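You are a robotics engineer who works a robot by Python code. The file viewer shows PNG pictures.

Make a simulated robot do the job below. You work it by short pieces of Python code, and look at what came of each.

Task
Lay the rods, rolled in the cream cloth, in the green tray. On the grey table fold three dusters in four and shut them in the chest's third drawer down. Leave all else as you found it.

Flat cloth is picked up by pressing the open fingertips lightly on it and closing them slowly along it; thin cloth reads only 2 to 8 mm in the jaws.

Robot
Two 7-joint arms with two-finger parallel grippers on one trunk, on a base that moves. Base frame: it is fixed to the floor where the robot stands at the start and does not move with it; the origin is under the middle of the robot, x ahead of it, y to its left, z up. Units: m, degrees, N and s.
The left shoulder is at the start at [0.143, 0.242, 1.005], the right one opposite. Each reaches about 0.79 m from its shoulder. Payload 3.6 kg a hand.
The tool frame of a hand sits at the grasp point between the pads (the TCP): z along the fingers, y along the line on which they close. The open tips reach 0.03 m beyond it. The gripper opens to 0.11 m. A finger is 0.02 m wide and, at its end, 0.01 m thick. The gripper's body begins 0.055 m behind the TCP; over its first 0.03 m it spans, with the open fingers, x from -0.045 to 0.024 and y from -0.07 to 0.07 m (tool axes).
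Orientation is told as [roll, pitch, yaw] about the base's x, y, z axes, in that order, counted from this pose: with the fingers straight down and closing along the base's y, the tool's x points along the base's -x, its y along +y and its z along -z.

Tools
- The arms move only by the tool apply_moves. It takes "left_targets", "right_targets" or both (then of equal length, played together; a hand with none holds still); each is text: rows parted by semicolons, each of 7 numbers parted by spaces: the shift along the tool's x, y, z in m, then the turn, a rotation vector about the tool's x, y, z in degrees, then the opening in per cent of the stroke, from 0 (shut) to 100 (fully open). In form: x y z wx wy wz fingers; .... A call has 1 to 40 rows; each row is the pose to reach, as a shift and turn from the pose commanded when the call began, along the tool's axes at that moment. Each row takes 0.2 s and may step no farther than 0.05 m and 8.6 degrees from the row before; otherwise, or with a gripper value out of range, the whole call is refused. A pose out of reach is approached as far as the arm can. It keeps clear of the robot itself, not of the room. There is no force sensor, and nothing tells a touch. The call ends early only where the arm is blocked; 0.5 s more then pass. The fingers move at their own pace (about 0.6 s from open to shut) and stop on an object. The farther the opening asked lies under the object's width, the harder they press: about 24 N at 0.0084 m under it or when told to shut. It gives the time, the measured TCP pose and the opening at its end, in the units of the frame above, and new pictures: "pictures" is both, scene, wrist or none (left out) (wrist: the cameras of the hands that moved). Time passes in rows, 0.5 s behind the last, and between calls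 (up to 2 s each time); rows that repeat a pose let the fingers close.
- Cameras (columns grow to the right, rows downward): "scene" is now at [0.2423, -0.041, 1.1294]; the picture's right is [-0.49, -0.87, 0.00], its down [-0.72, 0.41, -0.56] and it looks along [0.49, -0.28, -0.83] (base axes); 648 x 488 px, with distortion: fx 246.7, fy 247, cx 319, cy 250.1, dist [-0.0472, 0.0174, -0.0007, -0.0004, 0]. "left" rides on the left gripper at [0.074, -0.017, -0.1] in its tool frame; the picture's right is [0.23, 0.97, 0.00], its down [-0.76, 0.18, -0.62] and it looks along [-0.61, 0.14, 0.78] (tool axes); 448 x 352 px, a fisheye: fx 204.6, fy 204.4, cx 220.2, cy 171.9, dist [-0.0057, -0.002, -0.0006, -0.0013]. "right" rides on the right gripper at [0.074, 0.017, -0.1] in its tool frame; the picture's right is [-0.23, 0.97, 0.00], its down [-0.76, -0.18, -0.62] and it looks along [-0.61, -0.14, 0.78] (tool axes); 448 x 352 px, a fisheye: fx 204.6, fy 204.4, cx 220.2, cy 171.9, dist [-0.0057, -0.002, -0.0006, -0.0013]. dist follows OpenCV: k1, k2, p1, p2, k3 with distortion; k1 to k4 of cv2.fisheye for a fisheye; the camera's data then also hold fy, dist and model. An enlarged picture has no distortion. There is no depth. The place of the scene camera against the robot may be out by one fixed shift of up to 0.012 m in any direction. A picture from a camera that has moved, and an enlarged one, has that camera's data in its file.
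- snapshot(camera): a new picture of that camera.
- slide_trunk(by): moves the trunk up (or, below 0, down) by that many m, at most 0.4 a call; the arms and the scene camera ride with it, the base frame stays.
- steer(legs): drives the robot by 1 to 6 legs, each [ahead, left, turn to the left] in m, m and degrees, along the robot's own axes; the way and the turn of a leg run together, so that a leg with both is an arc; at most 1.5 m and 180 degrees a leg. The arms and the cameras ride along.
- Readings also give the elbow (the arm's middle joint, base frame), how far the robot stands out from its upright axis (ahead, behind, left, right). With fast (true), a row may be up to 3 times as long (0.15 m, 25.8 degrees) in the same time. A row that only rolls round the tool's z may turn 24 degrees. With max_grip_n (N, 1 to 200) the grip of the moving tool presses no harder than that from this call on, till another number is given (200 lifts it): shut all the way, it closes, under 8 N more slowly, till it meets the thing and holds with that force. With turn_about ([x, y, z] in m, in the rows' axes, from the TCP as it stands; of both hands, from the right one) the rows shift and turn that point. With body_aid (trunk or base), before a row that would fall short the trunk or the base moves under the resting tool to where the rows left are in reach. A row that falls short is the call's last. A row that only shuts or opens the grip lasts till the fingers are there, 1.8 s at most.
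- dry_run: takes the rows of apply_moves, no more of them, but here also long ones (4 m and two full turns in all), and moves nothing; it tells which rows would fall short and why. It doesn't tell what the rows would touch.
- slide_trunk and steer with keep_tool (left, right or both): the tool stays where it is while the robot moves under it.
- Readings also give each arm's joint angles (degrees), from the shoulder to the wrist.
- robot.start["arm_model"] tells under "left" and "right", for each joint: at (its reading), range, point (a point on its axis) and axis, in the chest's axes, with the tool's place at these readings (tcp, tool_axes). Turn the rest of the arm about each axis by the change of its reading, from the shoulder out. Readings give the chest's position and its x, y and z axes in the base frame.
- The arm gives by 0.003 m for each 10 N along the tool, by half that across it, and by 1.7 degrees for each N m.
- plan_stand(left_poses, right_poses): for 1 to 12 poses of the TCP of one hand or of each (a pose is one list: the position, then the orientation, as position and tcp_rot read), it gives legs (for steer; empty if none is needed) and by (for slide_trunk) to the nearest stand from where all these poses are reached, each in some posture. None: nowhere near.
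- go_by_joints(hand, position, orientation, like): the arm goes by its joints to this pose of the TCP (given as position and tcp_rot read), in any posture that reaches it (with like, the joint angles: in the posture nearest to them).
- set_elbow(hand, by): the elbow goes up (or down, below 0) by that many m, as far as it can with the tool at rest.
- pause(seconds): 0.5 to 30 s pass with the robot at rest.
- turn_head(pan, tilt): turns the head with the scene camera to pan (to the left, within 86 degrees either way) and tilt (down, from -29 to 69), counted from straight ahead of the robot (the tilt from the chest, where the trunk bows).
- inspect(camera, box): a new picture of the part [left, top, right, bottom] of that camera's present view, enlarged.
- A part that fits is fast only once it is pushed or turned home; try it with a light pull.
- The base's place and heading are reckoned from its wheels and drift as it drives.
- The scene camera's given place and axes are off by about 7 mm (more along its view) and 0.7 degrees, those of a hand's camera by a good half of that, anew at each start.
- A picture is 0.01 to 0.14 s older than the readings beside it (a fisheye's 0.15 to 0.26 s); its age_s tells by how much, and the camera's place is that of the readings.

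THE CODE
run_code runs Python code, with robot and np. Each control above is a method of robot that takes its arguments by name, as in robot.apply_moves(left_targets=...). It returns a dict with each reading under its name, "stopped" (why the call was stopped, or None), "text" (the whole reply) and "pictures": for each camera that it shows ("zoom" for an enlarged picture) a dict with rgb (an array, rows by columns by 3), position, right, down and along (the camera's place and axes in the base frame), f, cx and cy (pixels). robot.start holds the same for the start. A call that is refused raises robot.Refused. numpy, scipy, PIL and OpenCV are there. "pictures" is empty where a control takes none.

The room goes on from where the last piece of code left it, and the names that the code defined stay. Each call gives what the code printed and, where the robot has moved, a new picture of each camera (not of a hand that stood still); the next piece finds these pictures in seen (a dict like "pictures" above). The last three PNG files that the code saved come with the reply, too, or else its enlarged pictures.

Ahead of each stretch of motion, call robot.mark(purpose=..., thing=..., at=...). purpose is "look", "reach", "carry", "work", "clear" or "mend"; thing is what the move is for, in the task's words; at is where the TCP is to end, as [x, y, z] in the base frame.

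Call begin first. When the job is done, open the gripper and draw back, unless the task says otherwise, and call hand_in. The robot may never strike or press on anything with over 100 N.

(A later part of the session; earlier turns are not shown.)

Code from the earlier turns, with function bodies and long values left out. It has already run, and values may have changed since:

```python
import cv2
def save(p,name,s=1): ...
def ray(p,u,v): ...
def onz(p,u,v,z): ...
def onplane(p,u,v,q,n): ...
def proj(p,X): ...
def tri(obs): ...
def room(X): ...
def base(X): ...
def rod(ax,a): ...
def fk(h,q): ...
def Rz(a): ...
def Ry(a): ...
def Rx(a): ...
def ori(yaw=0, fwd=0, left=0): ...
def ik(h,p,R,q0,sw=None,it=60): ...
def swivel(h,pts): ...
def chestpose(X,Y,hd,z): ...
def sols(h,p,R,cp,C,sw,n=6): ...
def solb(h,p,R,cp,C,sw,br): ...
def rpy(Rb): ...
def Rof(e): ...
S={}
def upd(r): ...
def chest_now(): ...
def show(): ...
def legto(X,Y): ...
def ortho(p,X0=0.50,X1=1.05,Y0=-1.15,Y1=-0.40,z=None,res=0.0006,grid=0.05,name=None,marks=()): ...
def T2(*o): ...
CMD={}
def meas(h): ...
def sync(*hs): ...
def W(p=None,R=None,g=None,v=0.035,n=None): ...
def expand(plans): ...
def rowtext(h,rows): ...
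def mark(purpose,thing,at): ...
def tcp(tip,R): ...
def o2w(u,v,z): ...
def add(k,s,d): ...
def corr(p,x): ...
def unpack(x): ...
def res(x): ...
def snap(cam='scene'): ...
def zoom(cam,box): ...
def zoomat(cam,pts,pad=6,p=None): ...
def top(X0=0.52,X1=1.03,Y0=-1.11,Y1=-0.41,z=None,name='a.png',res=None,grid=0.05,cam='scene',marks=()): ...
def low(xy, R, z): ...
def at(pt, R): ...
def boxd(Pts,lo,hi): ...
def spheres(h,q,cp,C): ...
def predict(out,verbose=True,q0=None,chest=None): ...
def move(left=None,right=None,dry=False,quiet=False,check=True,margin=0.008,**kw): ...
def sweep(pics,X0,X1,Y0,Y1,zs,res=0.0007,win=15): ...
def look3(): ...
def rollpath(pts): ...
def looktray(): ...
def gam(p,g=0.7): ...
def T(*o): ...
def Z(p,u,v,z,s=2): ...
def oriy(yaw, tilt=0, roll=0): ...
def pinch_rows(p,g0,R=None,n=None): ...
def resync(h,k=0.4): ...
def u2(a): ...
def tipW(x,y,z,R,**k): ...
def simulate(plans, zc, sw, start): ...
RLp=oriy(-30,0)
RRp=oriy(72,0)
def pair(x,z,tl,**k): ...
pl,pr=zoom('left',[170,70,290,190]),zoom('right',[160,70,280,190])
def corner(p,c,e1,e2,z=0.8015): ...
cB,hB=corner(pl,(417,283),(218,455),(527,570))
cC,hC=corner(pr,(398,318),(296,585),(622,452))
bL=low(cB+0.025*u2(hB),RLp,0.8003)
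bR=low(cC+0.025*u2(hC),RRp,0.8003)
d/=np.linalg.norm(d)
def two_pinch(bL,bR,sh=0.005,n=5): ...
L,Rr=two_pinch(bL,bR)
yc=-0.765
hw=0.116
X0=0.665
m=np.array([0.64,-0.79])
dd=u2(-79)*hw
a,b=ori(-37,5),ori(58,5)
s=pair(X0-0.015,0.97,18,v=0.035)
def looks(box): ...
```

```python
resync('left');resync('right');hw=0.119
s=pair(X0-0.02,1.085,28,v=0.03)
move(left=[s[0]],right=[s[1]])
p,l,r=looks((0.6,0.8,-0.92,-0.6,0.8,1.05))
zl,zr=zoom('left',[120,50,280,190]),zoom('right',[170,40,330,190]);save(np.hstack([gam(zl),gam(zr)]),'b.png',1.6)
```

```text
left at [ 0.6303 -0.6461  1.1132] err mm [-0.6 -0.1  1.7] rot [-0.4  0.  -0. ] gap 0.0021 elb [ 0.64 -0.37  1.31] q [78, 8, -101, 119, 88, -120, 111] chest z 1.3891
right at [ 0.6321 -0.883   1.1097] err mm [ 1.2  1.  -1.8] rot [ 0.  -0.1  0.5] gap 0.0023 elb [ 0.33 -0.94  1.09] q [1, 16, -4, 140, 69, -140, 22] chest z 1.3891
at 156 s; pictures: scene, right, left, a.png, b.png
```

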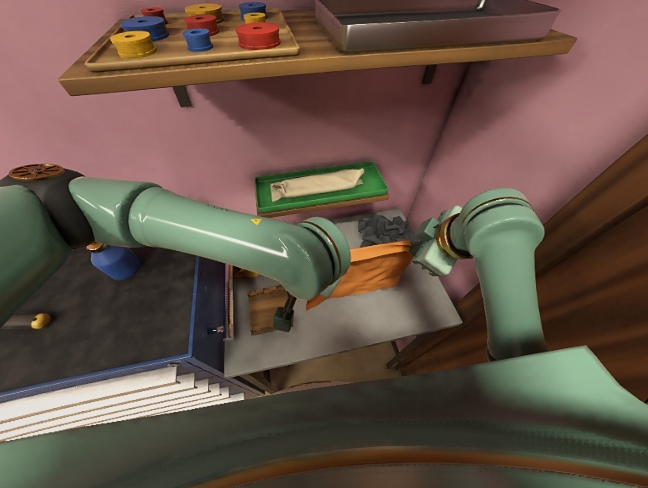

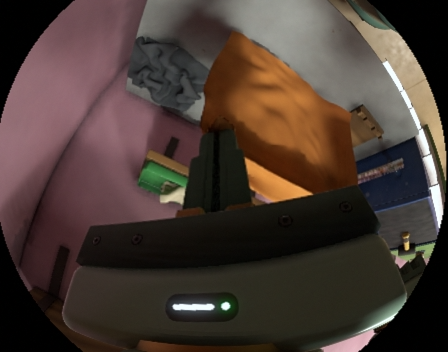

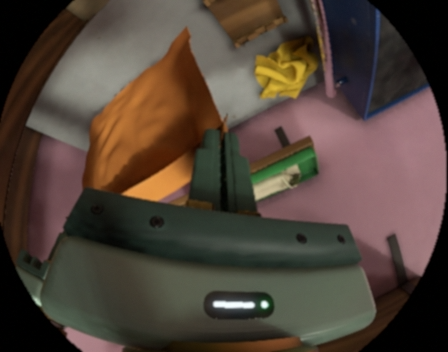

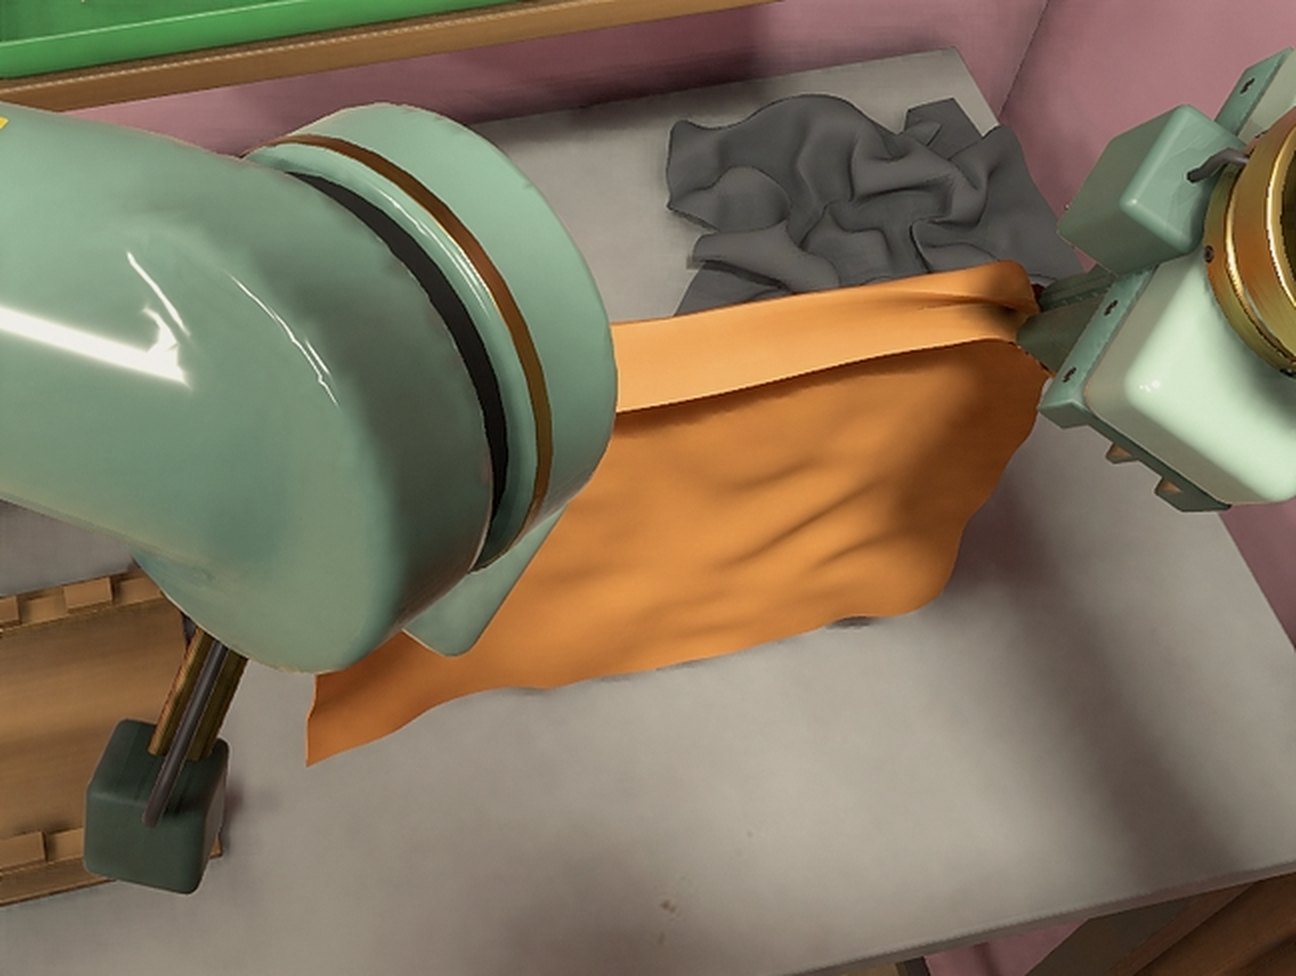

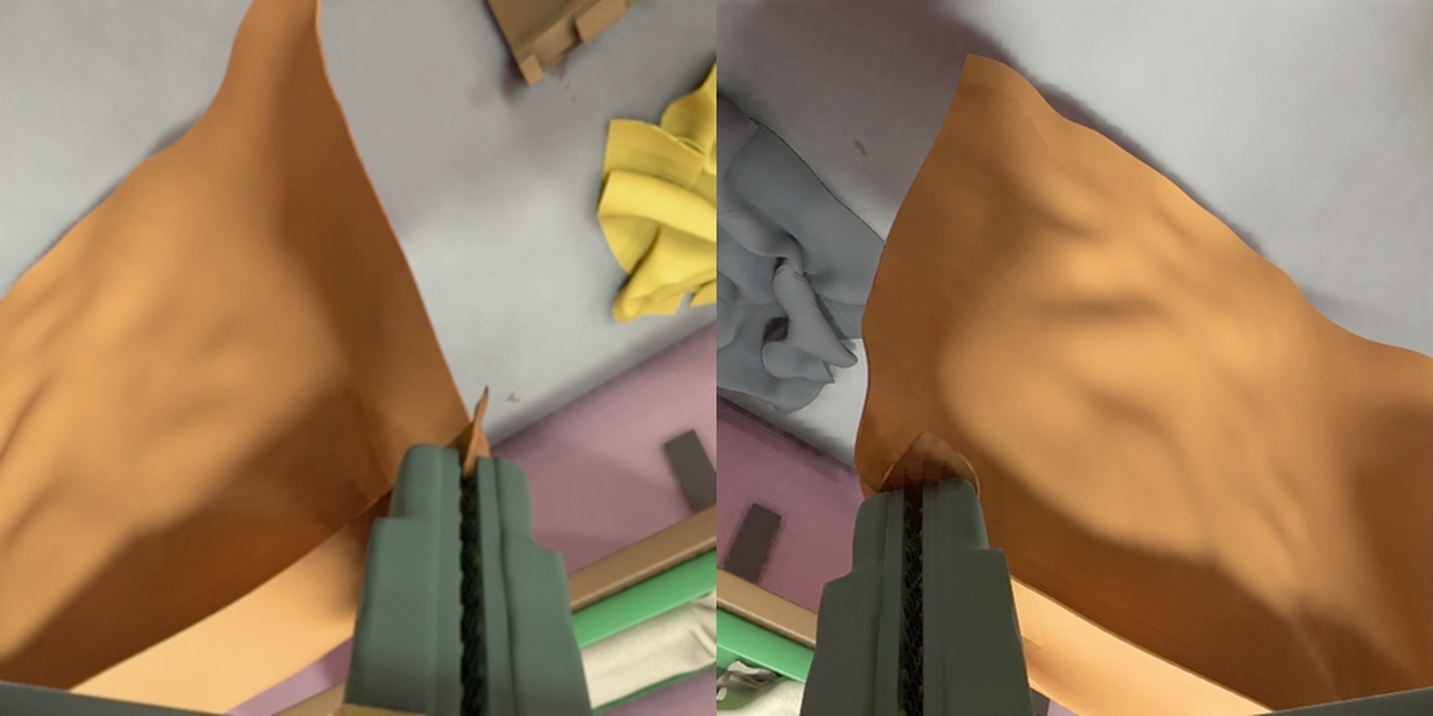

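```python
print(T((p,307,766,2),(l,187,28,1),(r,351,113,1)))
print(T((zr,967/1.6-448,54/1.6,1),(l,90,125,1)))
print(T((zr,967/1.6-448,54/1.6,1),(p,950,575,2)))
H,c,sc=None,None,None
# lower edge height along its middle: intersect the head's rays with planes of X
for u,v in((600,680),(750,648),(850,616)):
    print([room(onplane(p,u/2,v/2,base([x,0,0]),base([1,0,0]))).round(3) for x in(0.66,0.67,0.68)])
for u,v in((1060,110),(1190,195),(1290,280)):
    print([room(onplane(zr,u/1.6-448,v/1.6,base([x,0,0]),base([1,0,0]))).round(3) for x in(0.66,0.67,0.68)])
print(Z(p,690,668,0.8))
```

```text
(array([ 0.6495, -0.64  ,  0.8551]), [0.0071, 0.0058, 0.0014])
(array([ 0.6725, -0.9124,  0.8682]), [0.0029, 0.0029])
(array([ 0.6647, -0.9126,  0.8817]), [0.0041, 0.0041])
[array([ 0.66 , -0.765,  0.842]), array([ 0.67 , -0.771,  0.817]), array([ 0.68 , -0.776,  0.792])]
[array([ 0.66 , -0.831,  0.845]), array([ 0.67 , -0.839,  0.82 ]), array([ 0.68 , -0.847,  0.795])]
[array([ 0.66 , -0.873,  0.859]), array([ 0.67 , -0.882,  0.834]), array([ 0.68 , -0.892,  0.81 ])]
[array([ 0.66 , -0.877,  0.89 ]), array([ 0.67 , -0.873,  0.868]), array([ 0.68 , -0.87 ,  0.847])]
[array([ 0.66 , -0.815,  0.875]), array([ 0.67 , -0.806,  0.852]), array([ 0.68 , -0.798,  0.83 ])]
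[array([ 0.66 , -0.757,  0.874]), array([ 0.67 , -0.744,  0.851]), array([ 0.68 , -0.731,  0.829])]
[ 0.6745 -0.8154  0.8   ]
at 156 s; pictures: none, as the robot has not moved
```

```python
def cmask(p,col):
    hsv=cv2.cvtColor(p['rgb'],cv2.COLOR_RGB2HSV).astype(int)
    if col=='orange': return (hsv[...,0]>=8)&(hsv[...,0]<=18)&(hsv[...,1]>150)
    if col=='yellow': return (hsv[...,0]>=18)&(hsv[...,0]<=30)&(hsv[...,1]>150)
p=zoomat('scene',[[x,y,z] for x in(0.63,0.70) for y in(-0.92,-0.61) for z in(0.84,0.95)]);save(gam(p,0.85),'a.png',2)
zl,zr=zoom('left',[70,10,230,160]),zoom('right',[200,15,370,160]);save(gam(zl),'b.png',2);save(gam(zr),'c.png',2)
```

```text
at 156 s; pictures: a.png, b.png, c.png
```

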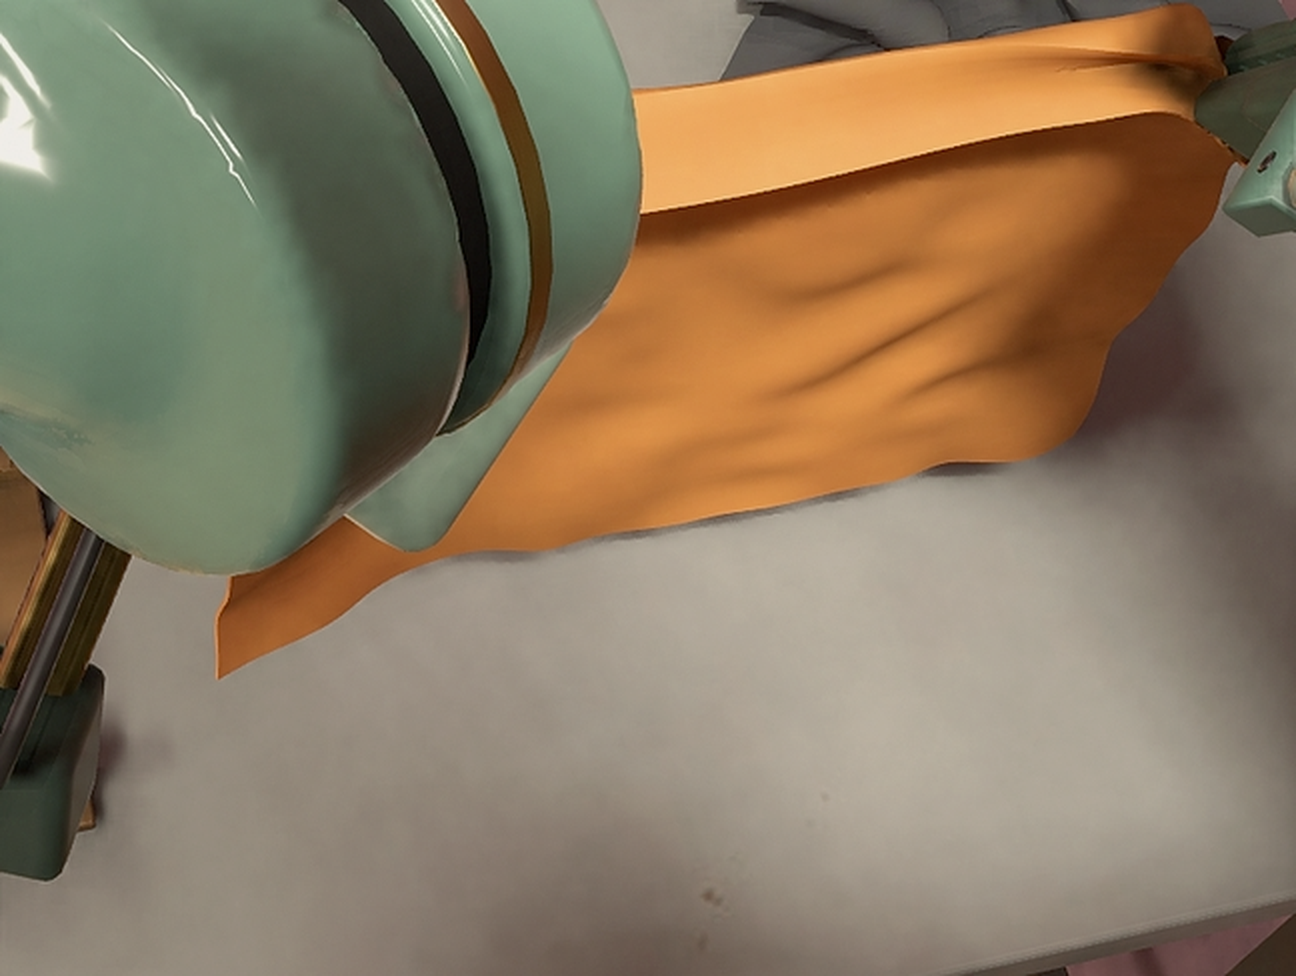

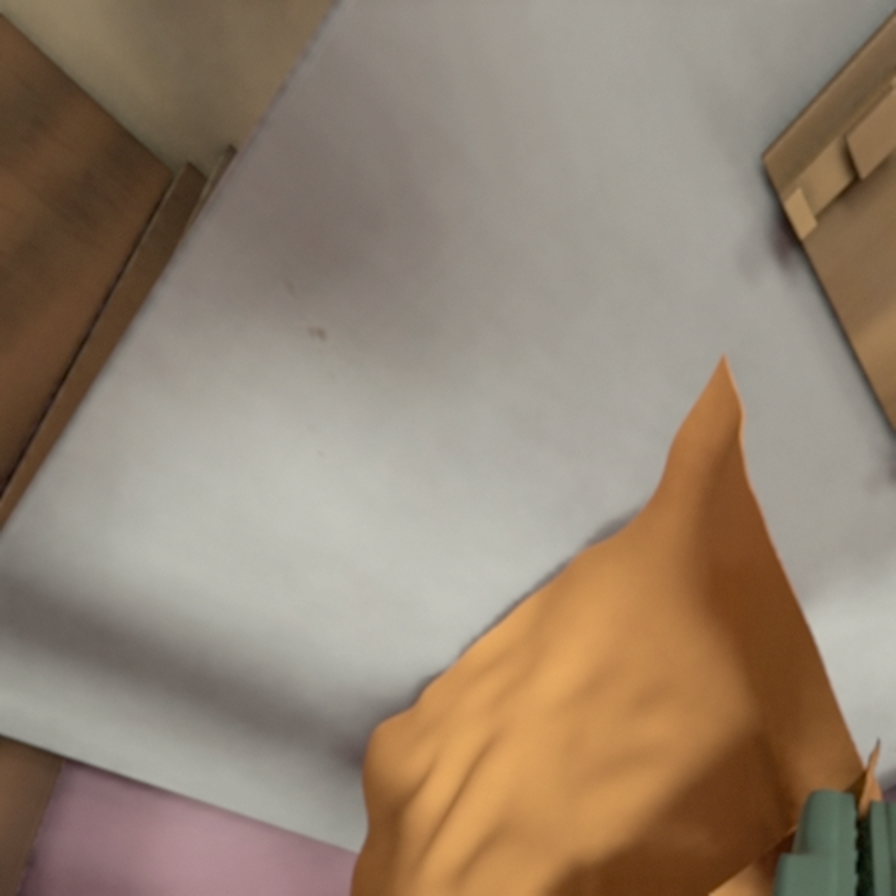

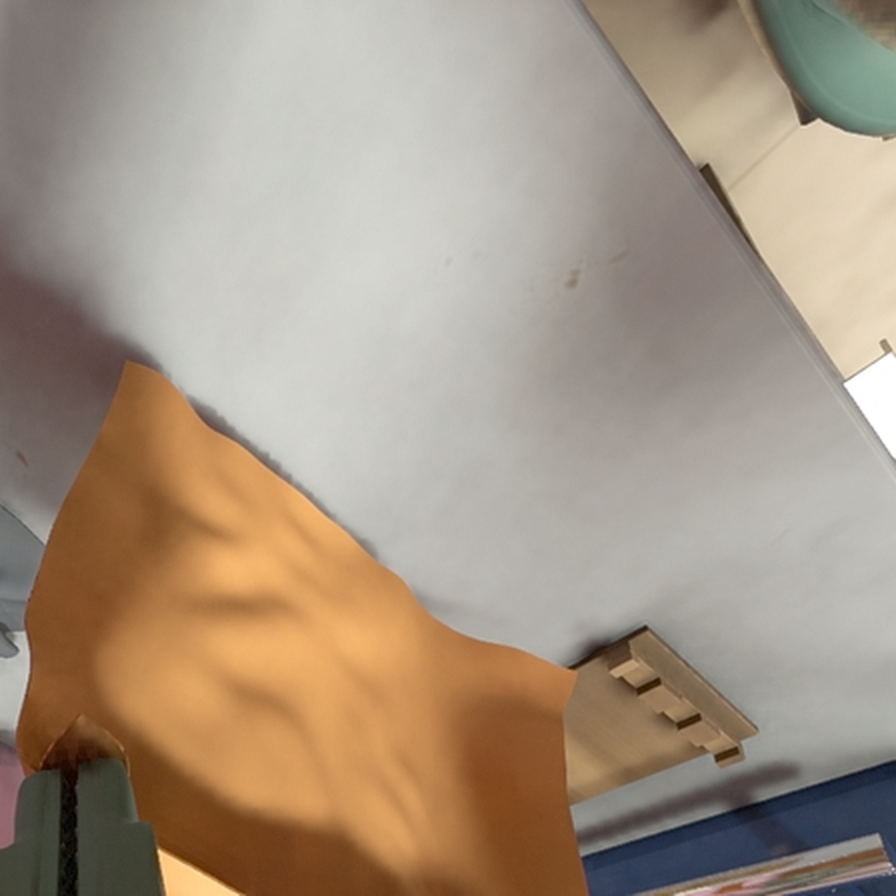

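```python
print(T((p,218,679,2),(zl,724,354,2),(zr,577,671,2)))
print(T((p,1112,335,2),(zr,126,360,2),(zl,366,822,2)))
print(T((p,1090,410,2),(zr,126,360,2)),T((zr,126,360,2),(zl,362,770,2)))
print(T((p,712,895,2),(zl,317,333,2),(zr,573,279,2)))
```

```text
(array([ 0.6502, -0.6403,  0.8554]), [0.001, 0.0009, 0.0001])
(array([ 0.6685, -0.9129,  0.9104]), [0.0098, 0.0163, 0.0066])
(array([ 0.6687, -0.9127,  0.8779]), [0.0028, 0.0028]) (array([ 0.6679, -0.9126,  0.8791]), [0.0026, 0.0026])
(array([ 0.5754, -0.7759,  0.7994]), [0.0007, 0.0005, 0.0004])
at 156 s; pictures: none, as the robot has not moved
```

```python
yc=-0.759
seq=[pair(0.625,1.052,24,v=0.02),pair(0.635,1.032,23,v=0.015),pair(0.66,1.012,22,v=0.016),pair(0.72,0.962,20,v=0.02),pair(0.782,0.908,16,v=0.02)]
move(left=[s[0] for s in seq],right=[s[1] for s in seq])
pa=top(0.58,0.88,-0.98,-0.58)
pl,pr=snap('left'),snap('right')
im=np.hstack([ortho(pl,0.58,0.88,-0.78,-0.56,res=0.0004),ortho(pr,0.58,0.88,-0.98,-0.76,res=0.0004)]);save(im,'b.png')
```

```text
left at [ 0.7723 -0.6399  0.9384] err mm [-1.4  0.1  1.6] rot [-0.2  0.1 -0. ] gap 0.0021 elb [ 0.6  -0.39  1.23] q [62, 4, -97, 65, 71, -77, 53] chest z 1.3892
right at [ 0.7724 -0.8748  0.9352] err mm [-1.3  3.2 -1.6] rot [-0.2 -0.3  0.3] gap 0.002 elb [ 0.44 -0.93  1.11] q [22, 14, -19, 82, 45, -97, -3] chest z 1.3892
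a.png X=0.880-v*0.000320 Y=-0.580-u*0.000320
at 160 s; pictures: scene, right, left, a.png, b.png
```

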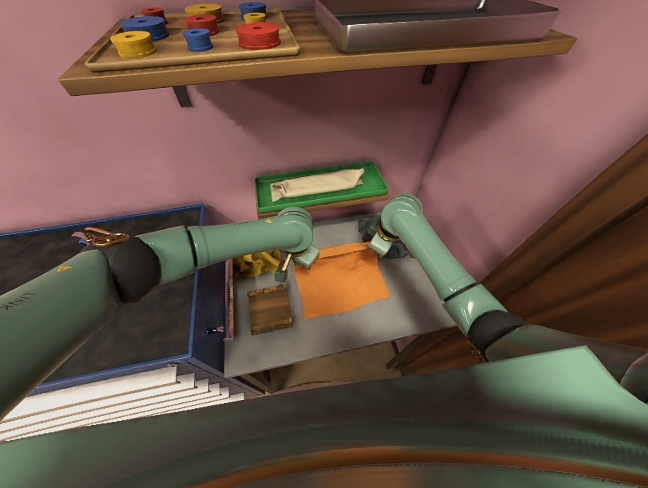

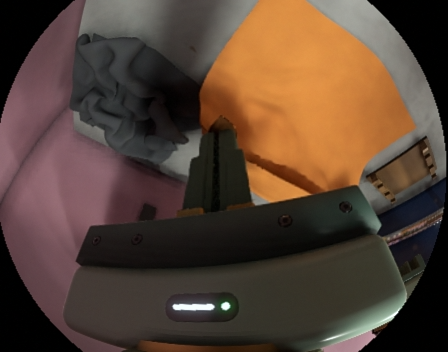

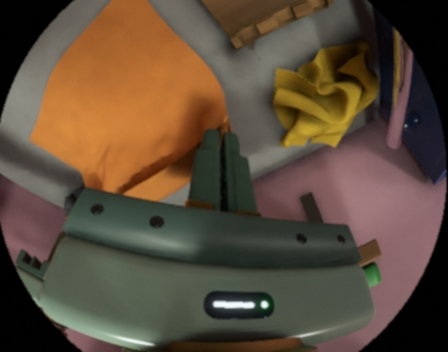

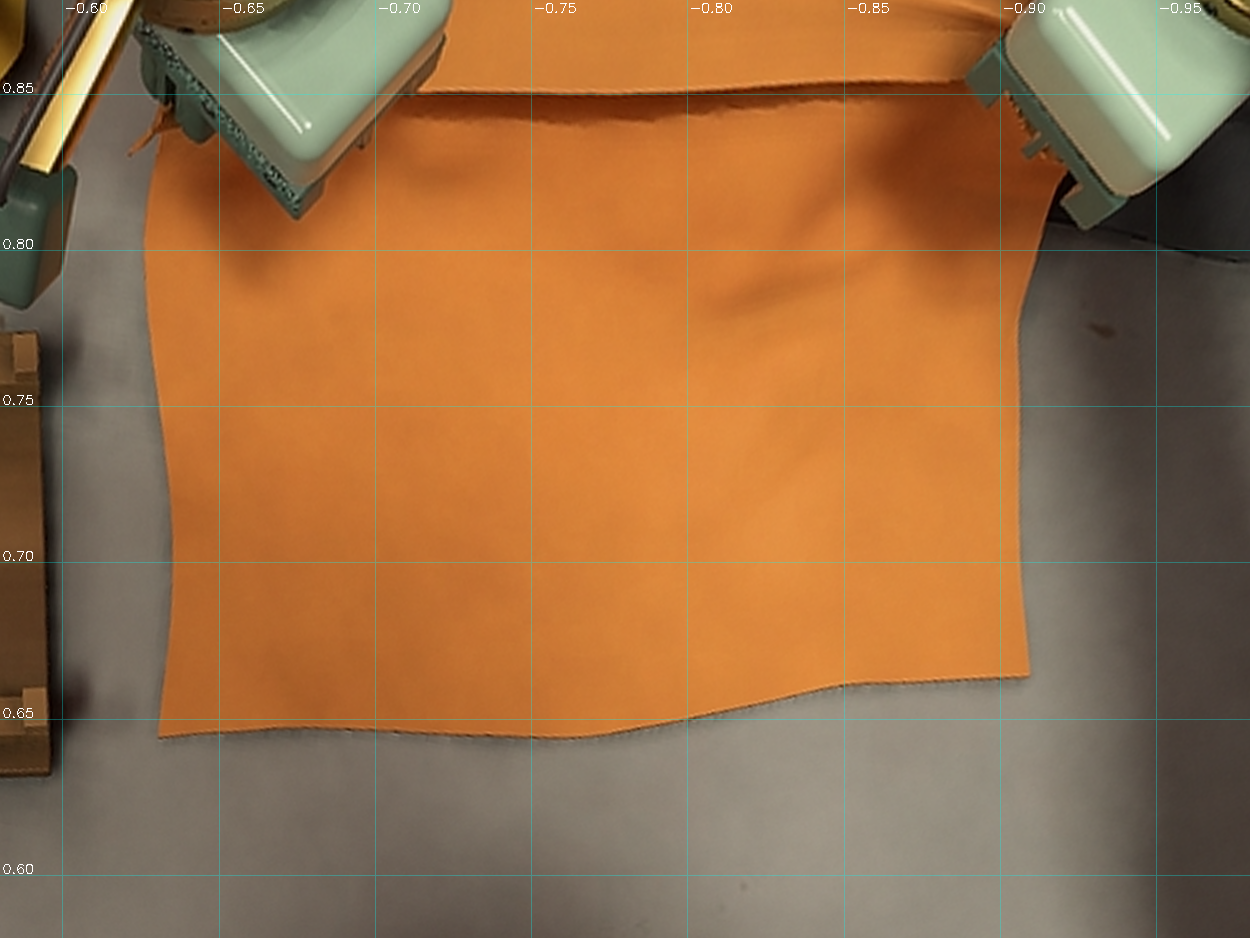

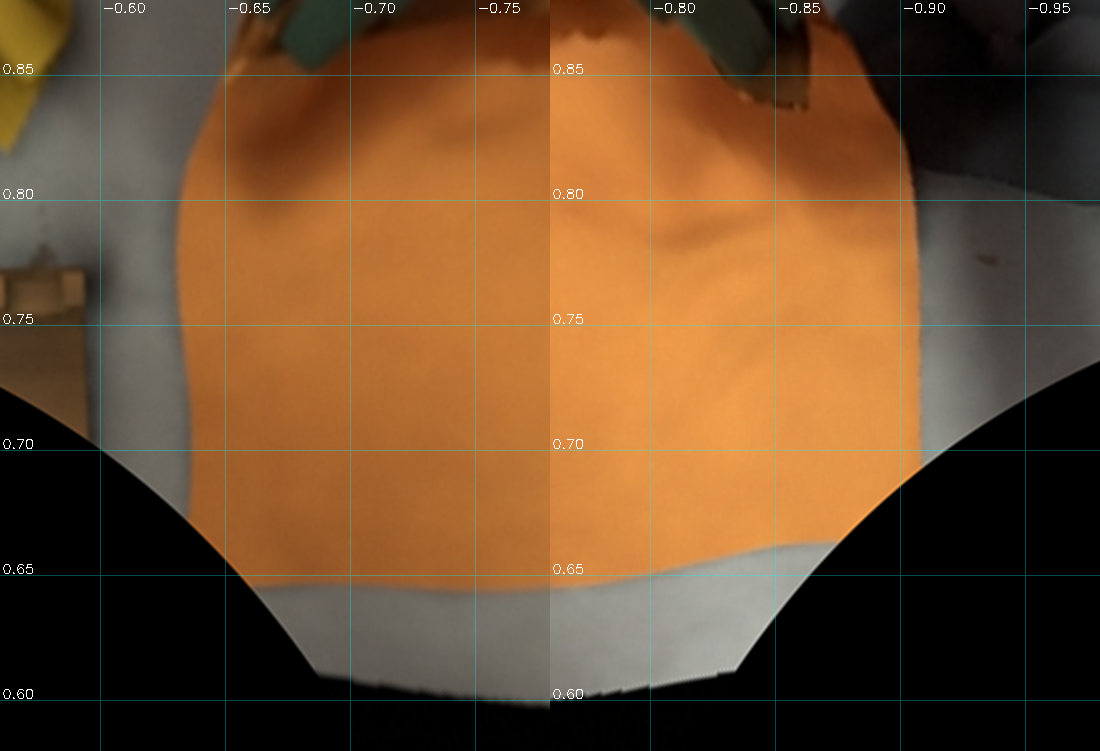

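```python
resync('left');resync('right')
def layback(cl,cr,xs,zs_,tl0,shrink=0.002):
    L=[];Rr=[];pl0=CMD['left'][0]+0.03*CMD['left'][1][:,2];pr0=CMD['right'][0]+0.03*CMD['right'][1][:,2]
    ed=np.degrees(np.arctan2(*(np.array(cl)-cr)[::-1]))-90
    tl_=np.array(cl)+0.025*u2(ed-45)+shrink*u2(ed-90);tr=np.array(cr)+0.025*u2(ed+45)+shrink*u2(ed+90)
    for s,z in zip(xs,zs_):
        a,b=ori(-45+ed*s,tl0*(1-s)),ori(45+ed*s,tl0*(1-s))
        L.append(tipW(*(pl0[:2]*(1-s)+tl_*s),z,a,v=0.02));Rr.append(tipW(*(pr0[:2]*(1-s)+tr*s),z,b,v=0.02))
    print(tl_,tr,np.linalg.norm(tl_-tr));return L,Rr
L,Rr=layback((0.644,-0.631),(0.664,-0.909),[0.33,0.63,0.87,1.0,1.0],[0.898,0.874,0.842,0.816,0.807],16)
mark('work','orange duster',Rr[-1]['p'])
move(left=L,right=Rr)
pa=top(0.58,0.88,-0.98,-0.58)
zl,zr=zoom('left',[130,50,310,220]),zoom('right',[130,50,310,220]);save(np.hstack([gam(zl),gam(zr)]),'b.png',1.5)
```

```text
[ 0.663  -0.6494] [ 0.6802 -0.8881] 0.23936315691824503
left at [ 0.6638 -0.6508  0.8383] err mm [ 0.7 -1.4  1.3] rot [-0.2 -0.1 -0.1] gap 0.0022 elb [ 0.56 -0.42  1.18] q [49, -1, -98, 55, 76, -73, 51] chest z 1.3891
right at [ 0.6788 -0.8874  0.8371] err mm [-1.4  0.7  0.1] rot [ 0.3  0.1 -0.1] gap 0.002 elb [ 0.4  -0.93  1.1 ] q [15, 15, -21, 72, 49, -97, -9] chest z 1.3891
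a.png X=0.880-v*0.000320 Y=-0.580-u*0.000320
at 163 s; pictures: scene, right, left, a.png, b.png
```

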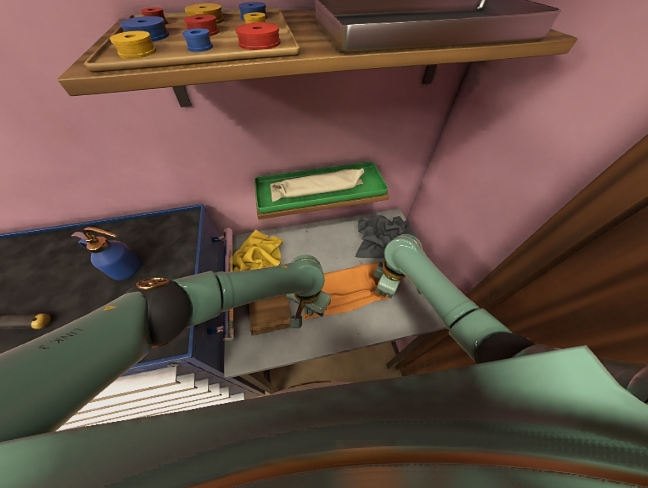

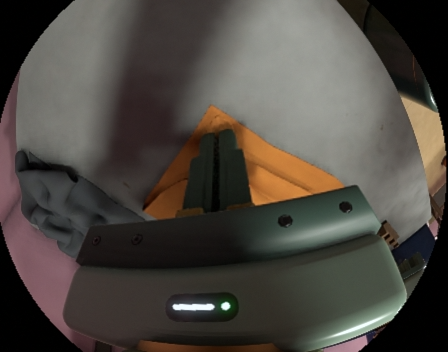

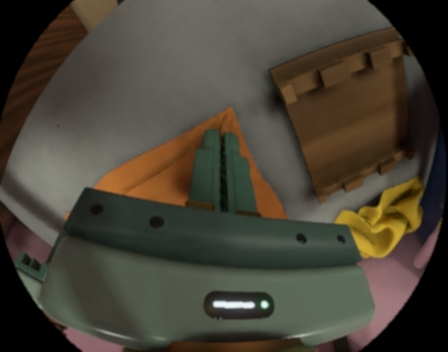

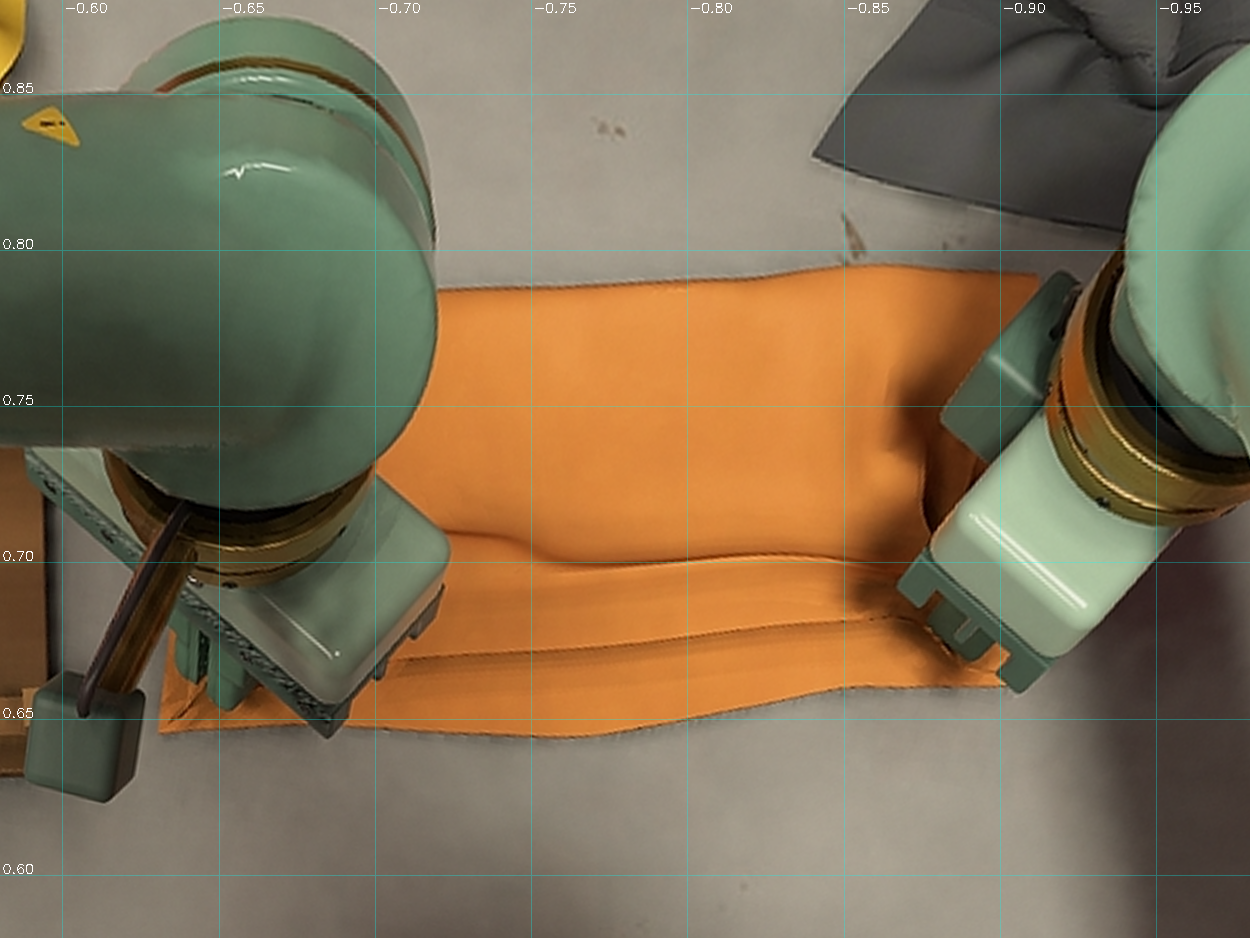

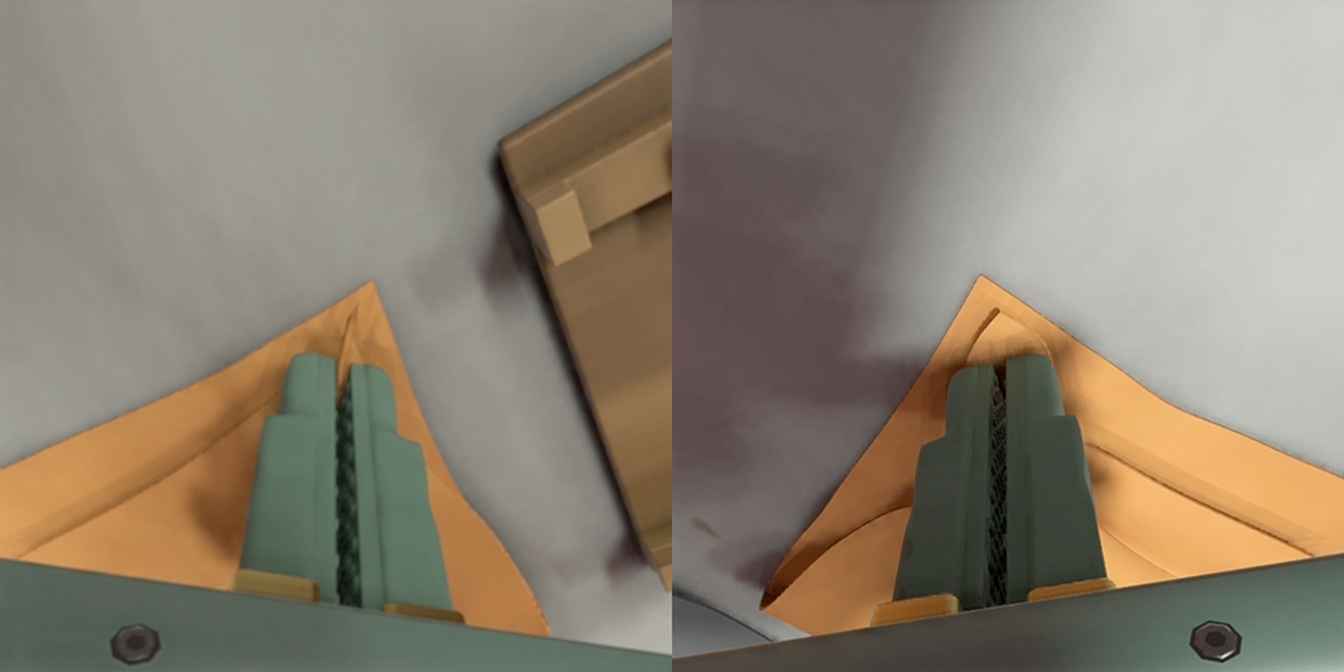

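```python
pL,pR=CMD['left'][0].copy(),CMD['right'][0].copy()
qL,qR=pL+[-0.009,0,-0.001],pR+[-0.009,0,-0.001]
L=[W(qL,n=2),W(qL+[0,0.002,0],g=0.03,n=3),W(qL+[0,0.003,0.03],v=0.03),W([0.66,-0.57,0.95],ori(-45,12),0.04)]
Rr=[W(qR,n=2),W(qR+[0,-0.002,0],g=0.03,n=3),W(qR+[0,-0.003,0.03],v=0.03),W([0.68,-0.90,0.93],ori(20,10),0.04)]
mark('clear','orange duster',[0.68,-0.90,0.93])
move(left=L,right=Rr)
pa=top(0.58,0.88,-0.98,-0.58)
save(np.hstack([gam(snap('left')),gam(snap('right'))]),'b.png',1.6)
```

```text
left at [ 0.6592 -0.5716  0.9482] err mm [-0.8 -1.6 -1.8] rot [ 0.1  0.1 -0.1] gap 0.0402 elb [ 0.6  -0.3   1.23] q [61, 22, -102, 100, 70, -89, 74] chest z 1.3886
right at [ 0.681  -0.9017  0.93  ] err mm [ 1.  -1.7  0. ] rot [ 0.2 -0.1 -0.4] gap 0.0398 elb [ 0.36 -0.92  1.09] q [6, 12, -7, 99, 48, -112, 22] chest z 1.3886
a.png X=0.880-v*0.000320 Y=-0.580-u*0.000320
at 166 s; pictures: scene, right, left, a.png, b.png
```

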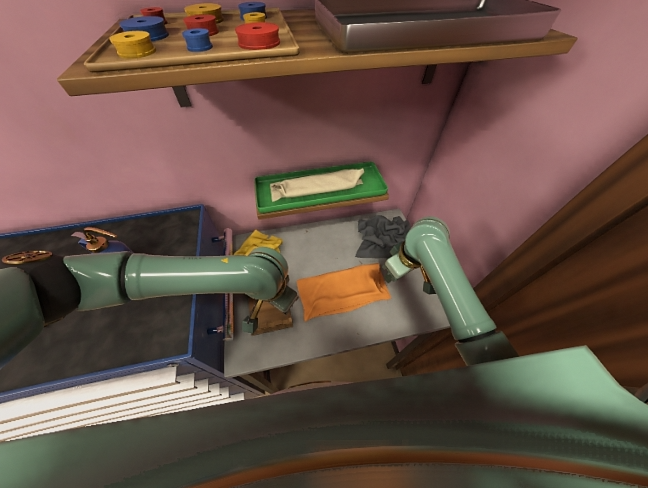

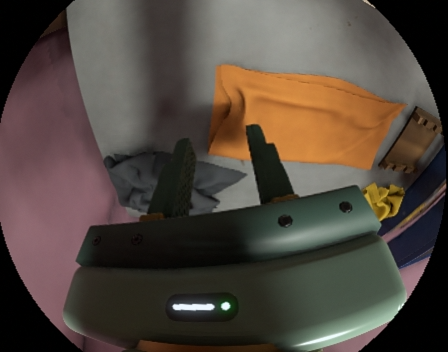

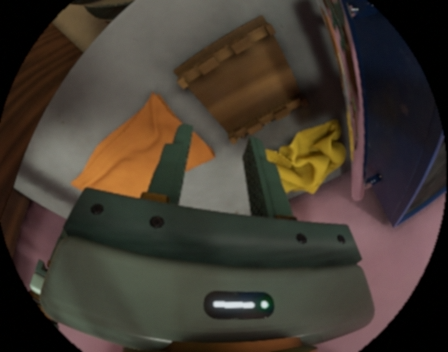

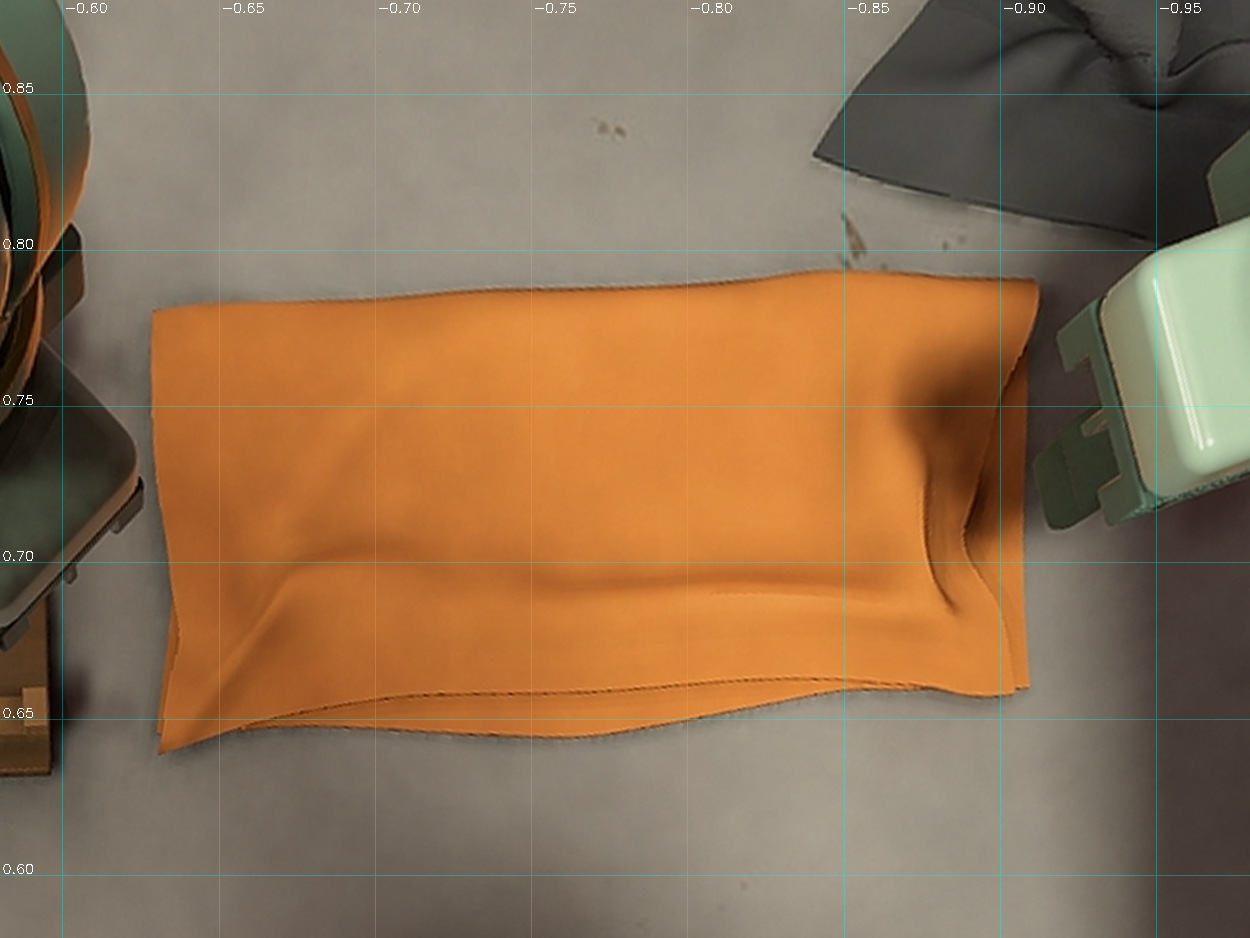

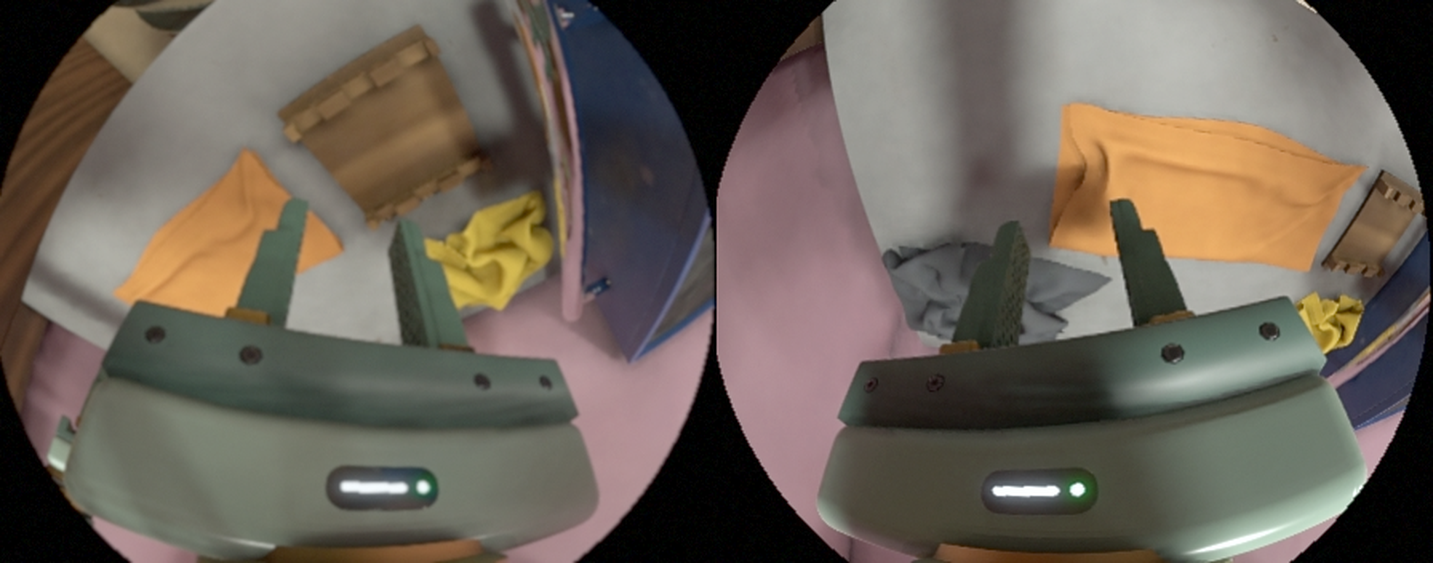

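```python
resync('left');resync('right')
Rm=oriy(2,0);mid=np.array([0.7165,-0.769]);m0=low(mid,Rm,0.8008)
mark('work','orange duster',m0)
move(right=[W(m0+[-0.005,-0.02,0.04],Rm,0.05),W(m0+[0,0,0.012]),W(m0,n=2),W(g=0.006,n=7),W(g=0.0,n=1),W(n=1)])
move(right=[W(m0+[0,0,0.05],v=0.02)])
pa=top(0.58,0.88,-0.98,-0.58)
save(gam(zoom('right',[110,0,330,200])),'b.png',2);save(gam(zoom('left',[60,70,240,210])),'c.png',2)
```

```text
right at [ 0.7174 -0.7678  0.8329] err mm [0.9 1.2 2.1] rot [ 0.  -0.2  0.4] gap 0.0101 elb [ 0.45 -0.83  1.11] q [23, -4, -17, 57, 30, -93, 39] chest z 1.3893
right at [ 0.7163 -0.7684  0.8795] err mm [-0.2  0.6 -1.3] rot [ 0.  -0.1  0.4] gap 0.0096 elb [ 0.43 -0.82  1.1 ] q [20, -6, -13, 70, 33, -108, 43] chest z 1.3892
a.png X=0.880-v*0.000320 Y=-0.580-u*0.000320
at 172 s; pictures: scene, right, a.png, b.png, c.png
```

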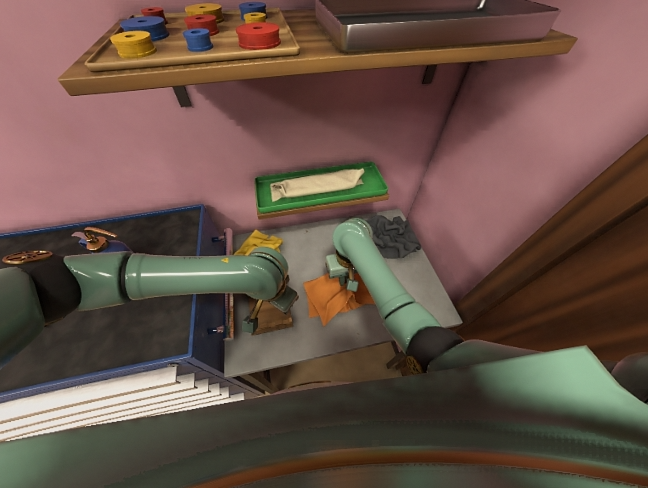

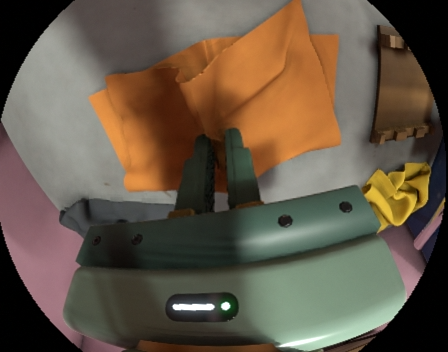

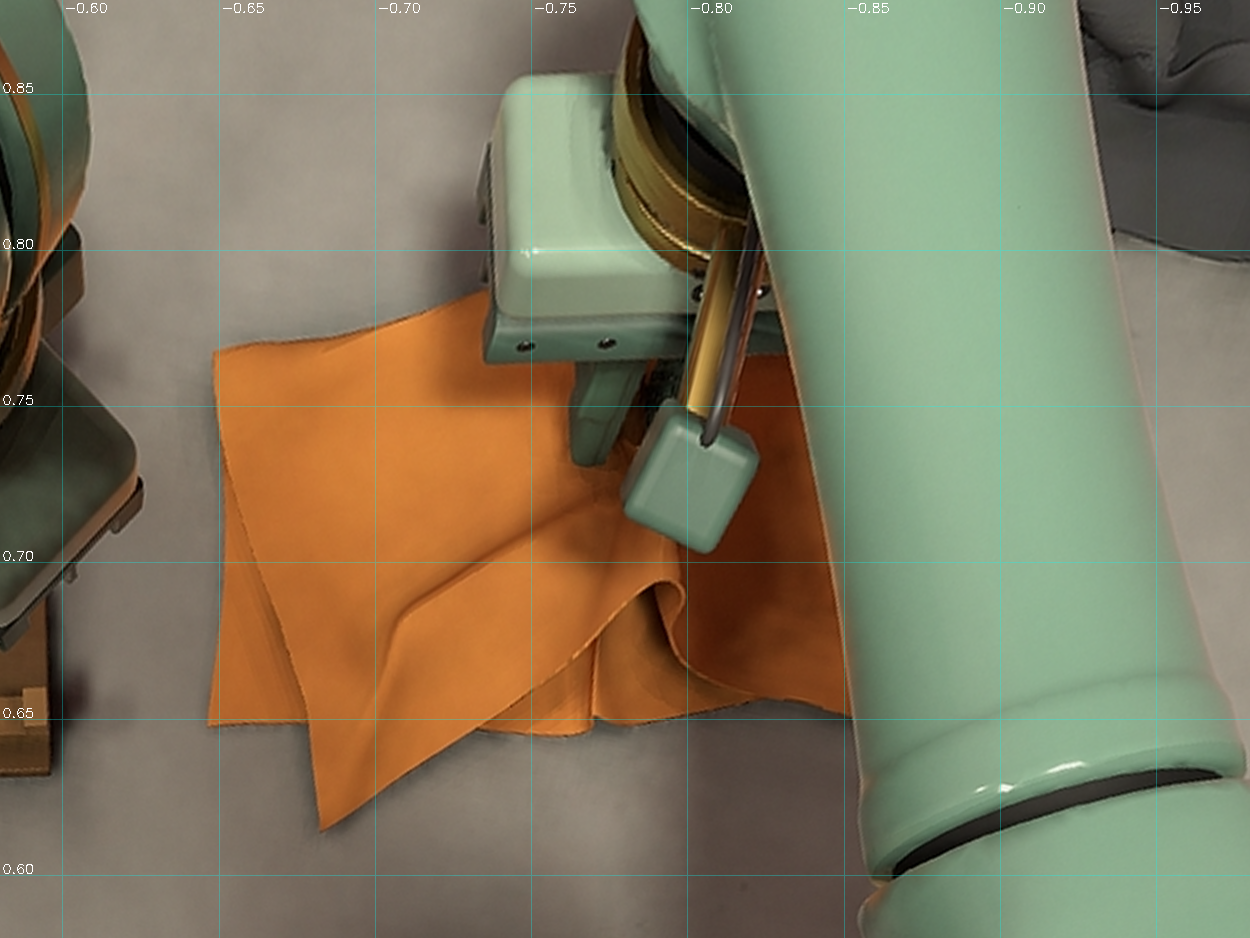

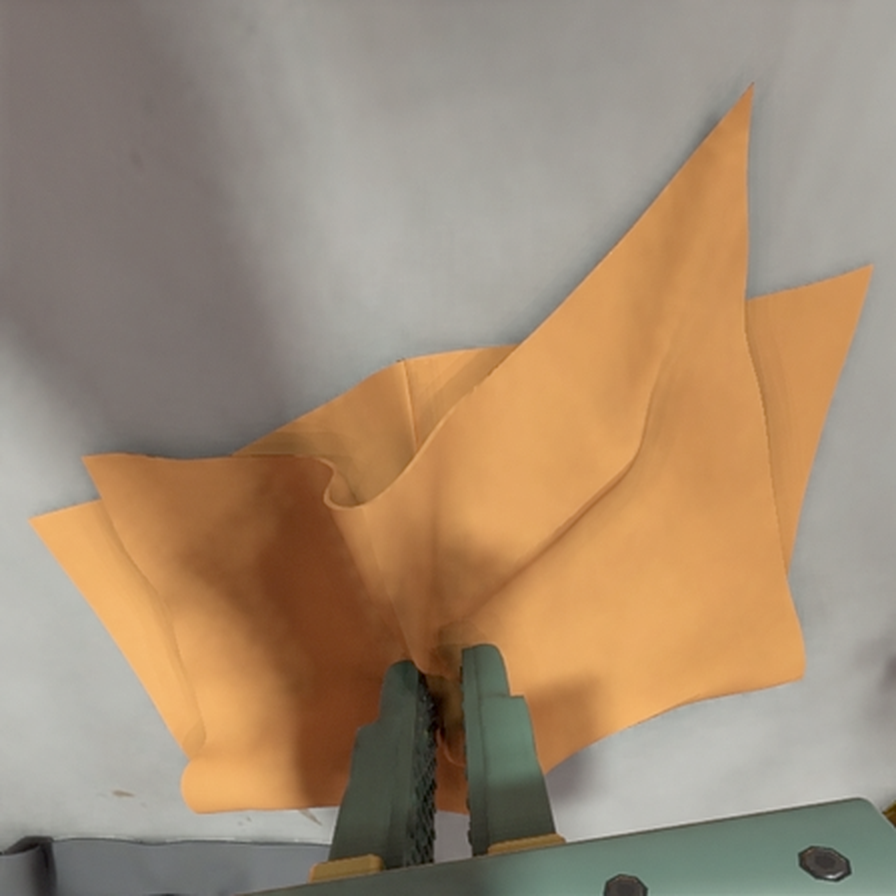

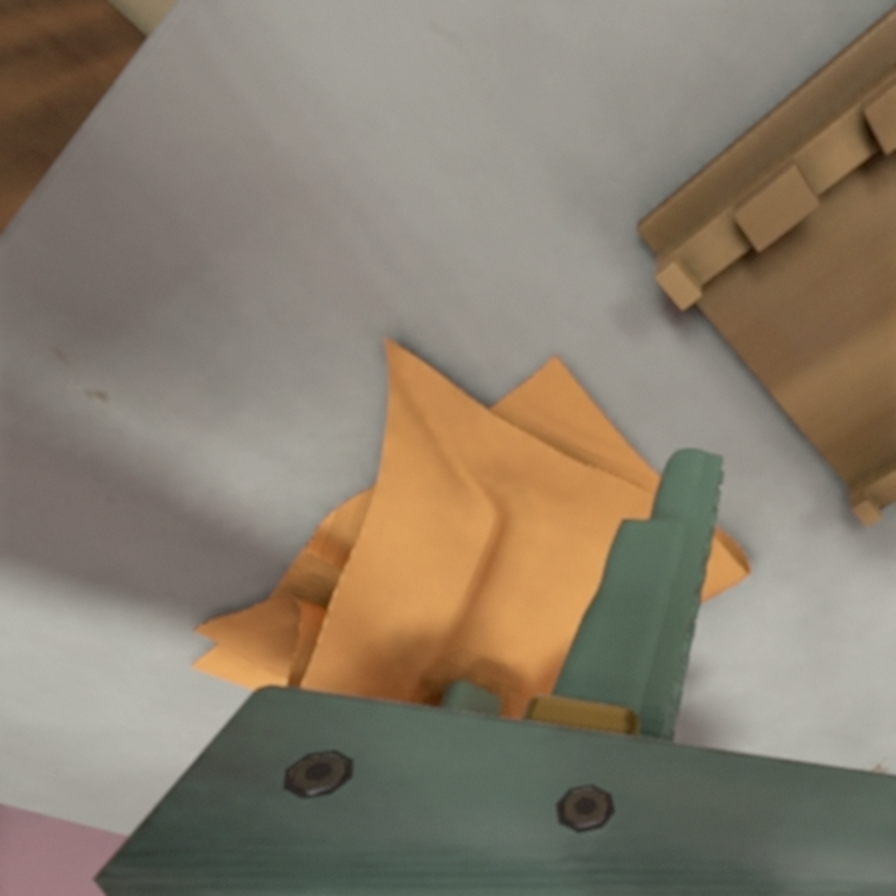

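```python
mark('mend','orange duster',m0)
move(right=[W(m0+[0,0,0.012],v=0.02),W(m0+[0,0,0.003],n=2),W(g=0.052,n=7),W(m0+[0,0,0.03],v=0.03),W([0.70,-0.87,0.93],oriy(10,10))])
pa=top(0.58,0.88,-0.98,-0.58)
save(gam(snap('right')),'b.png',2)
```

```text
right at [ 0.7004 -0.8709  0.9301] err mm [ 0.4 -0.9  0.1] rot [-0.1 -0.   0.2] gap 0.0522 elb [ 0.38 -0.89  1.09] q [10, 6, -7, 94, 45, -112, 30] chest z 1.3892
a.png X=0.880-v*0.000320 Y=-0.580-u*0.000320
at 176 s; pictures: scene, right, a.png, b.png
```

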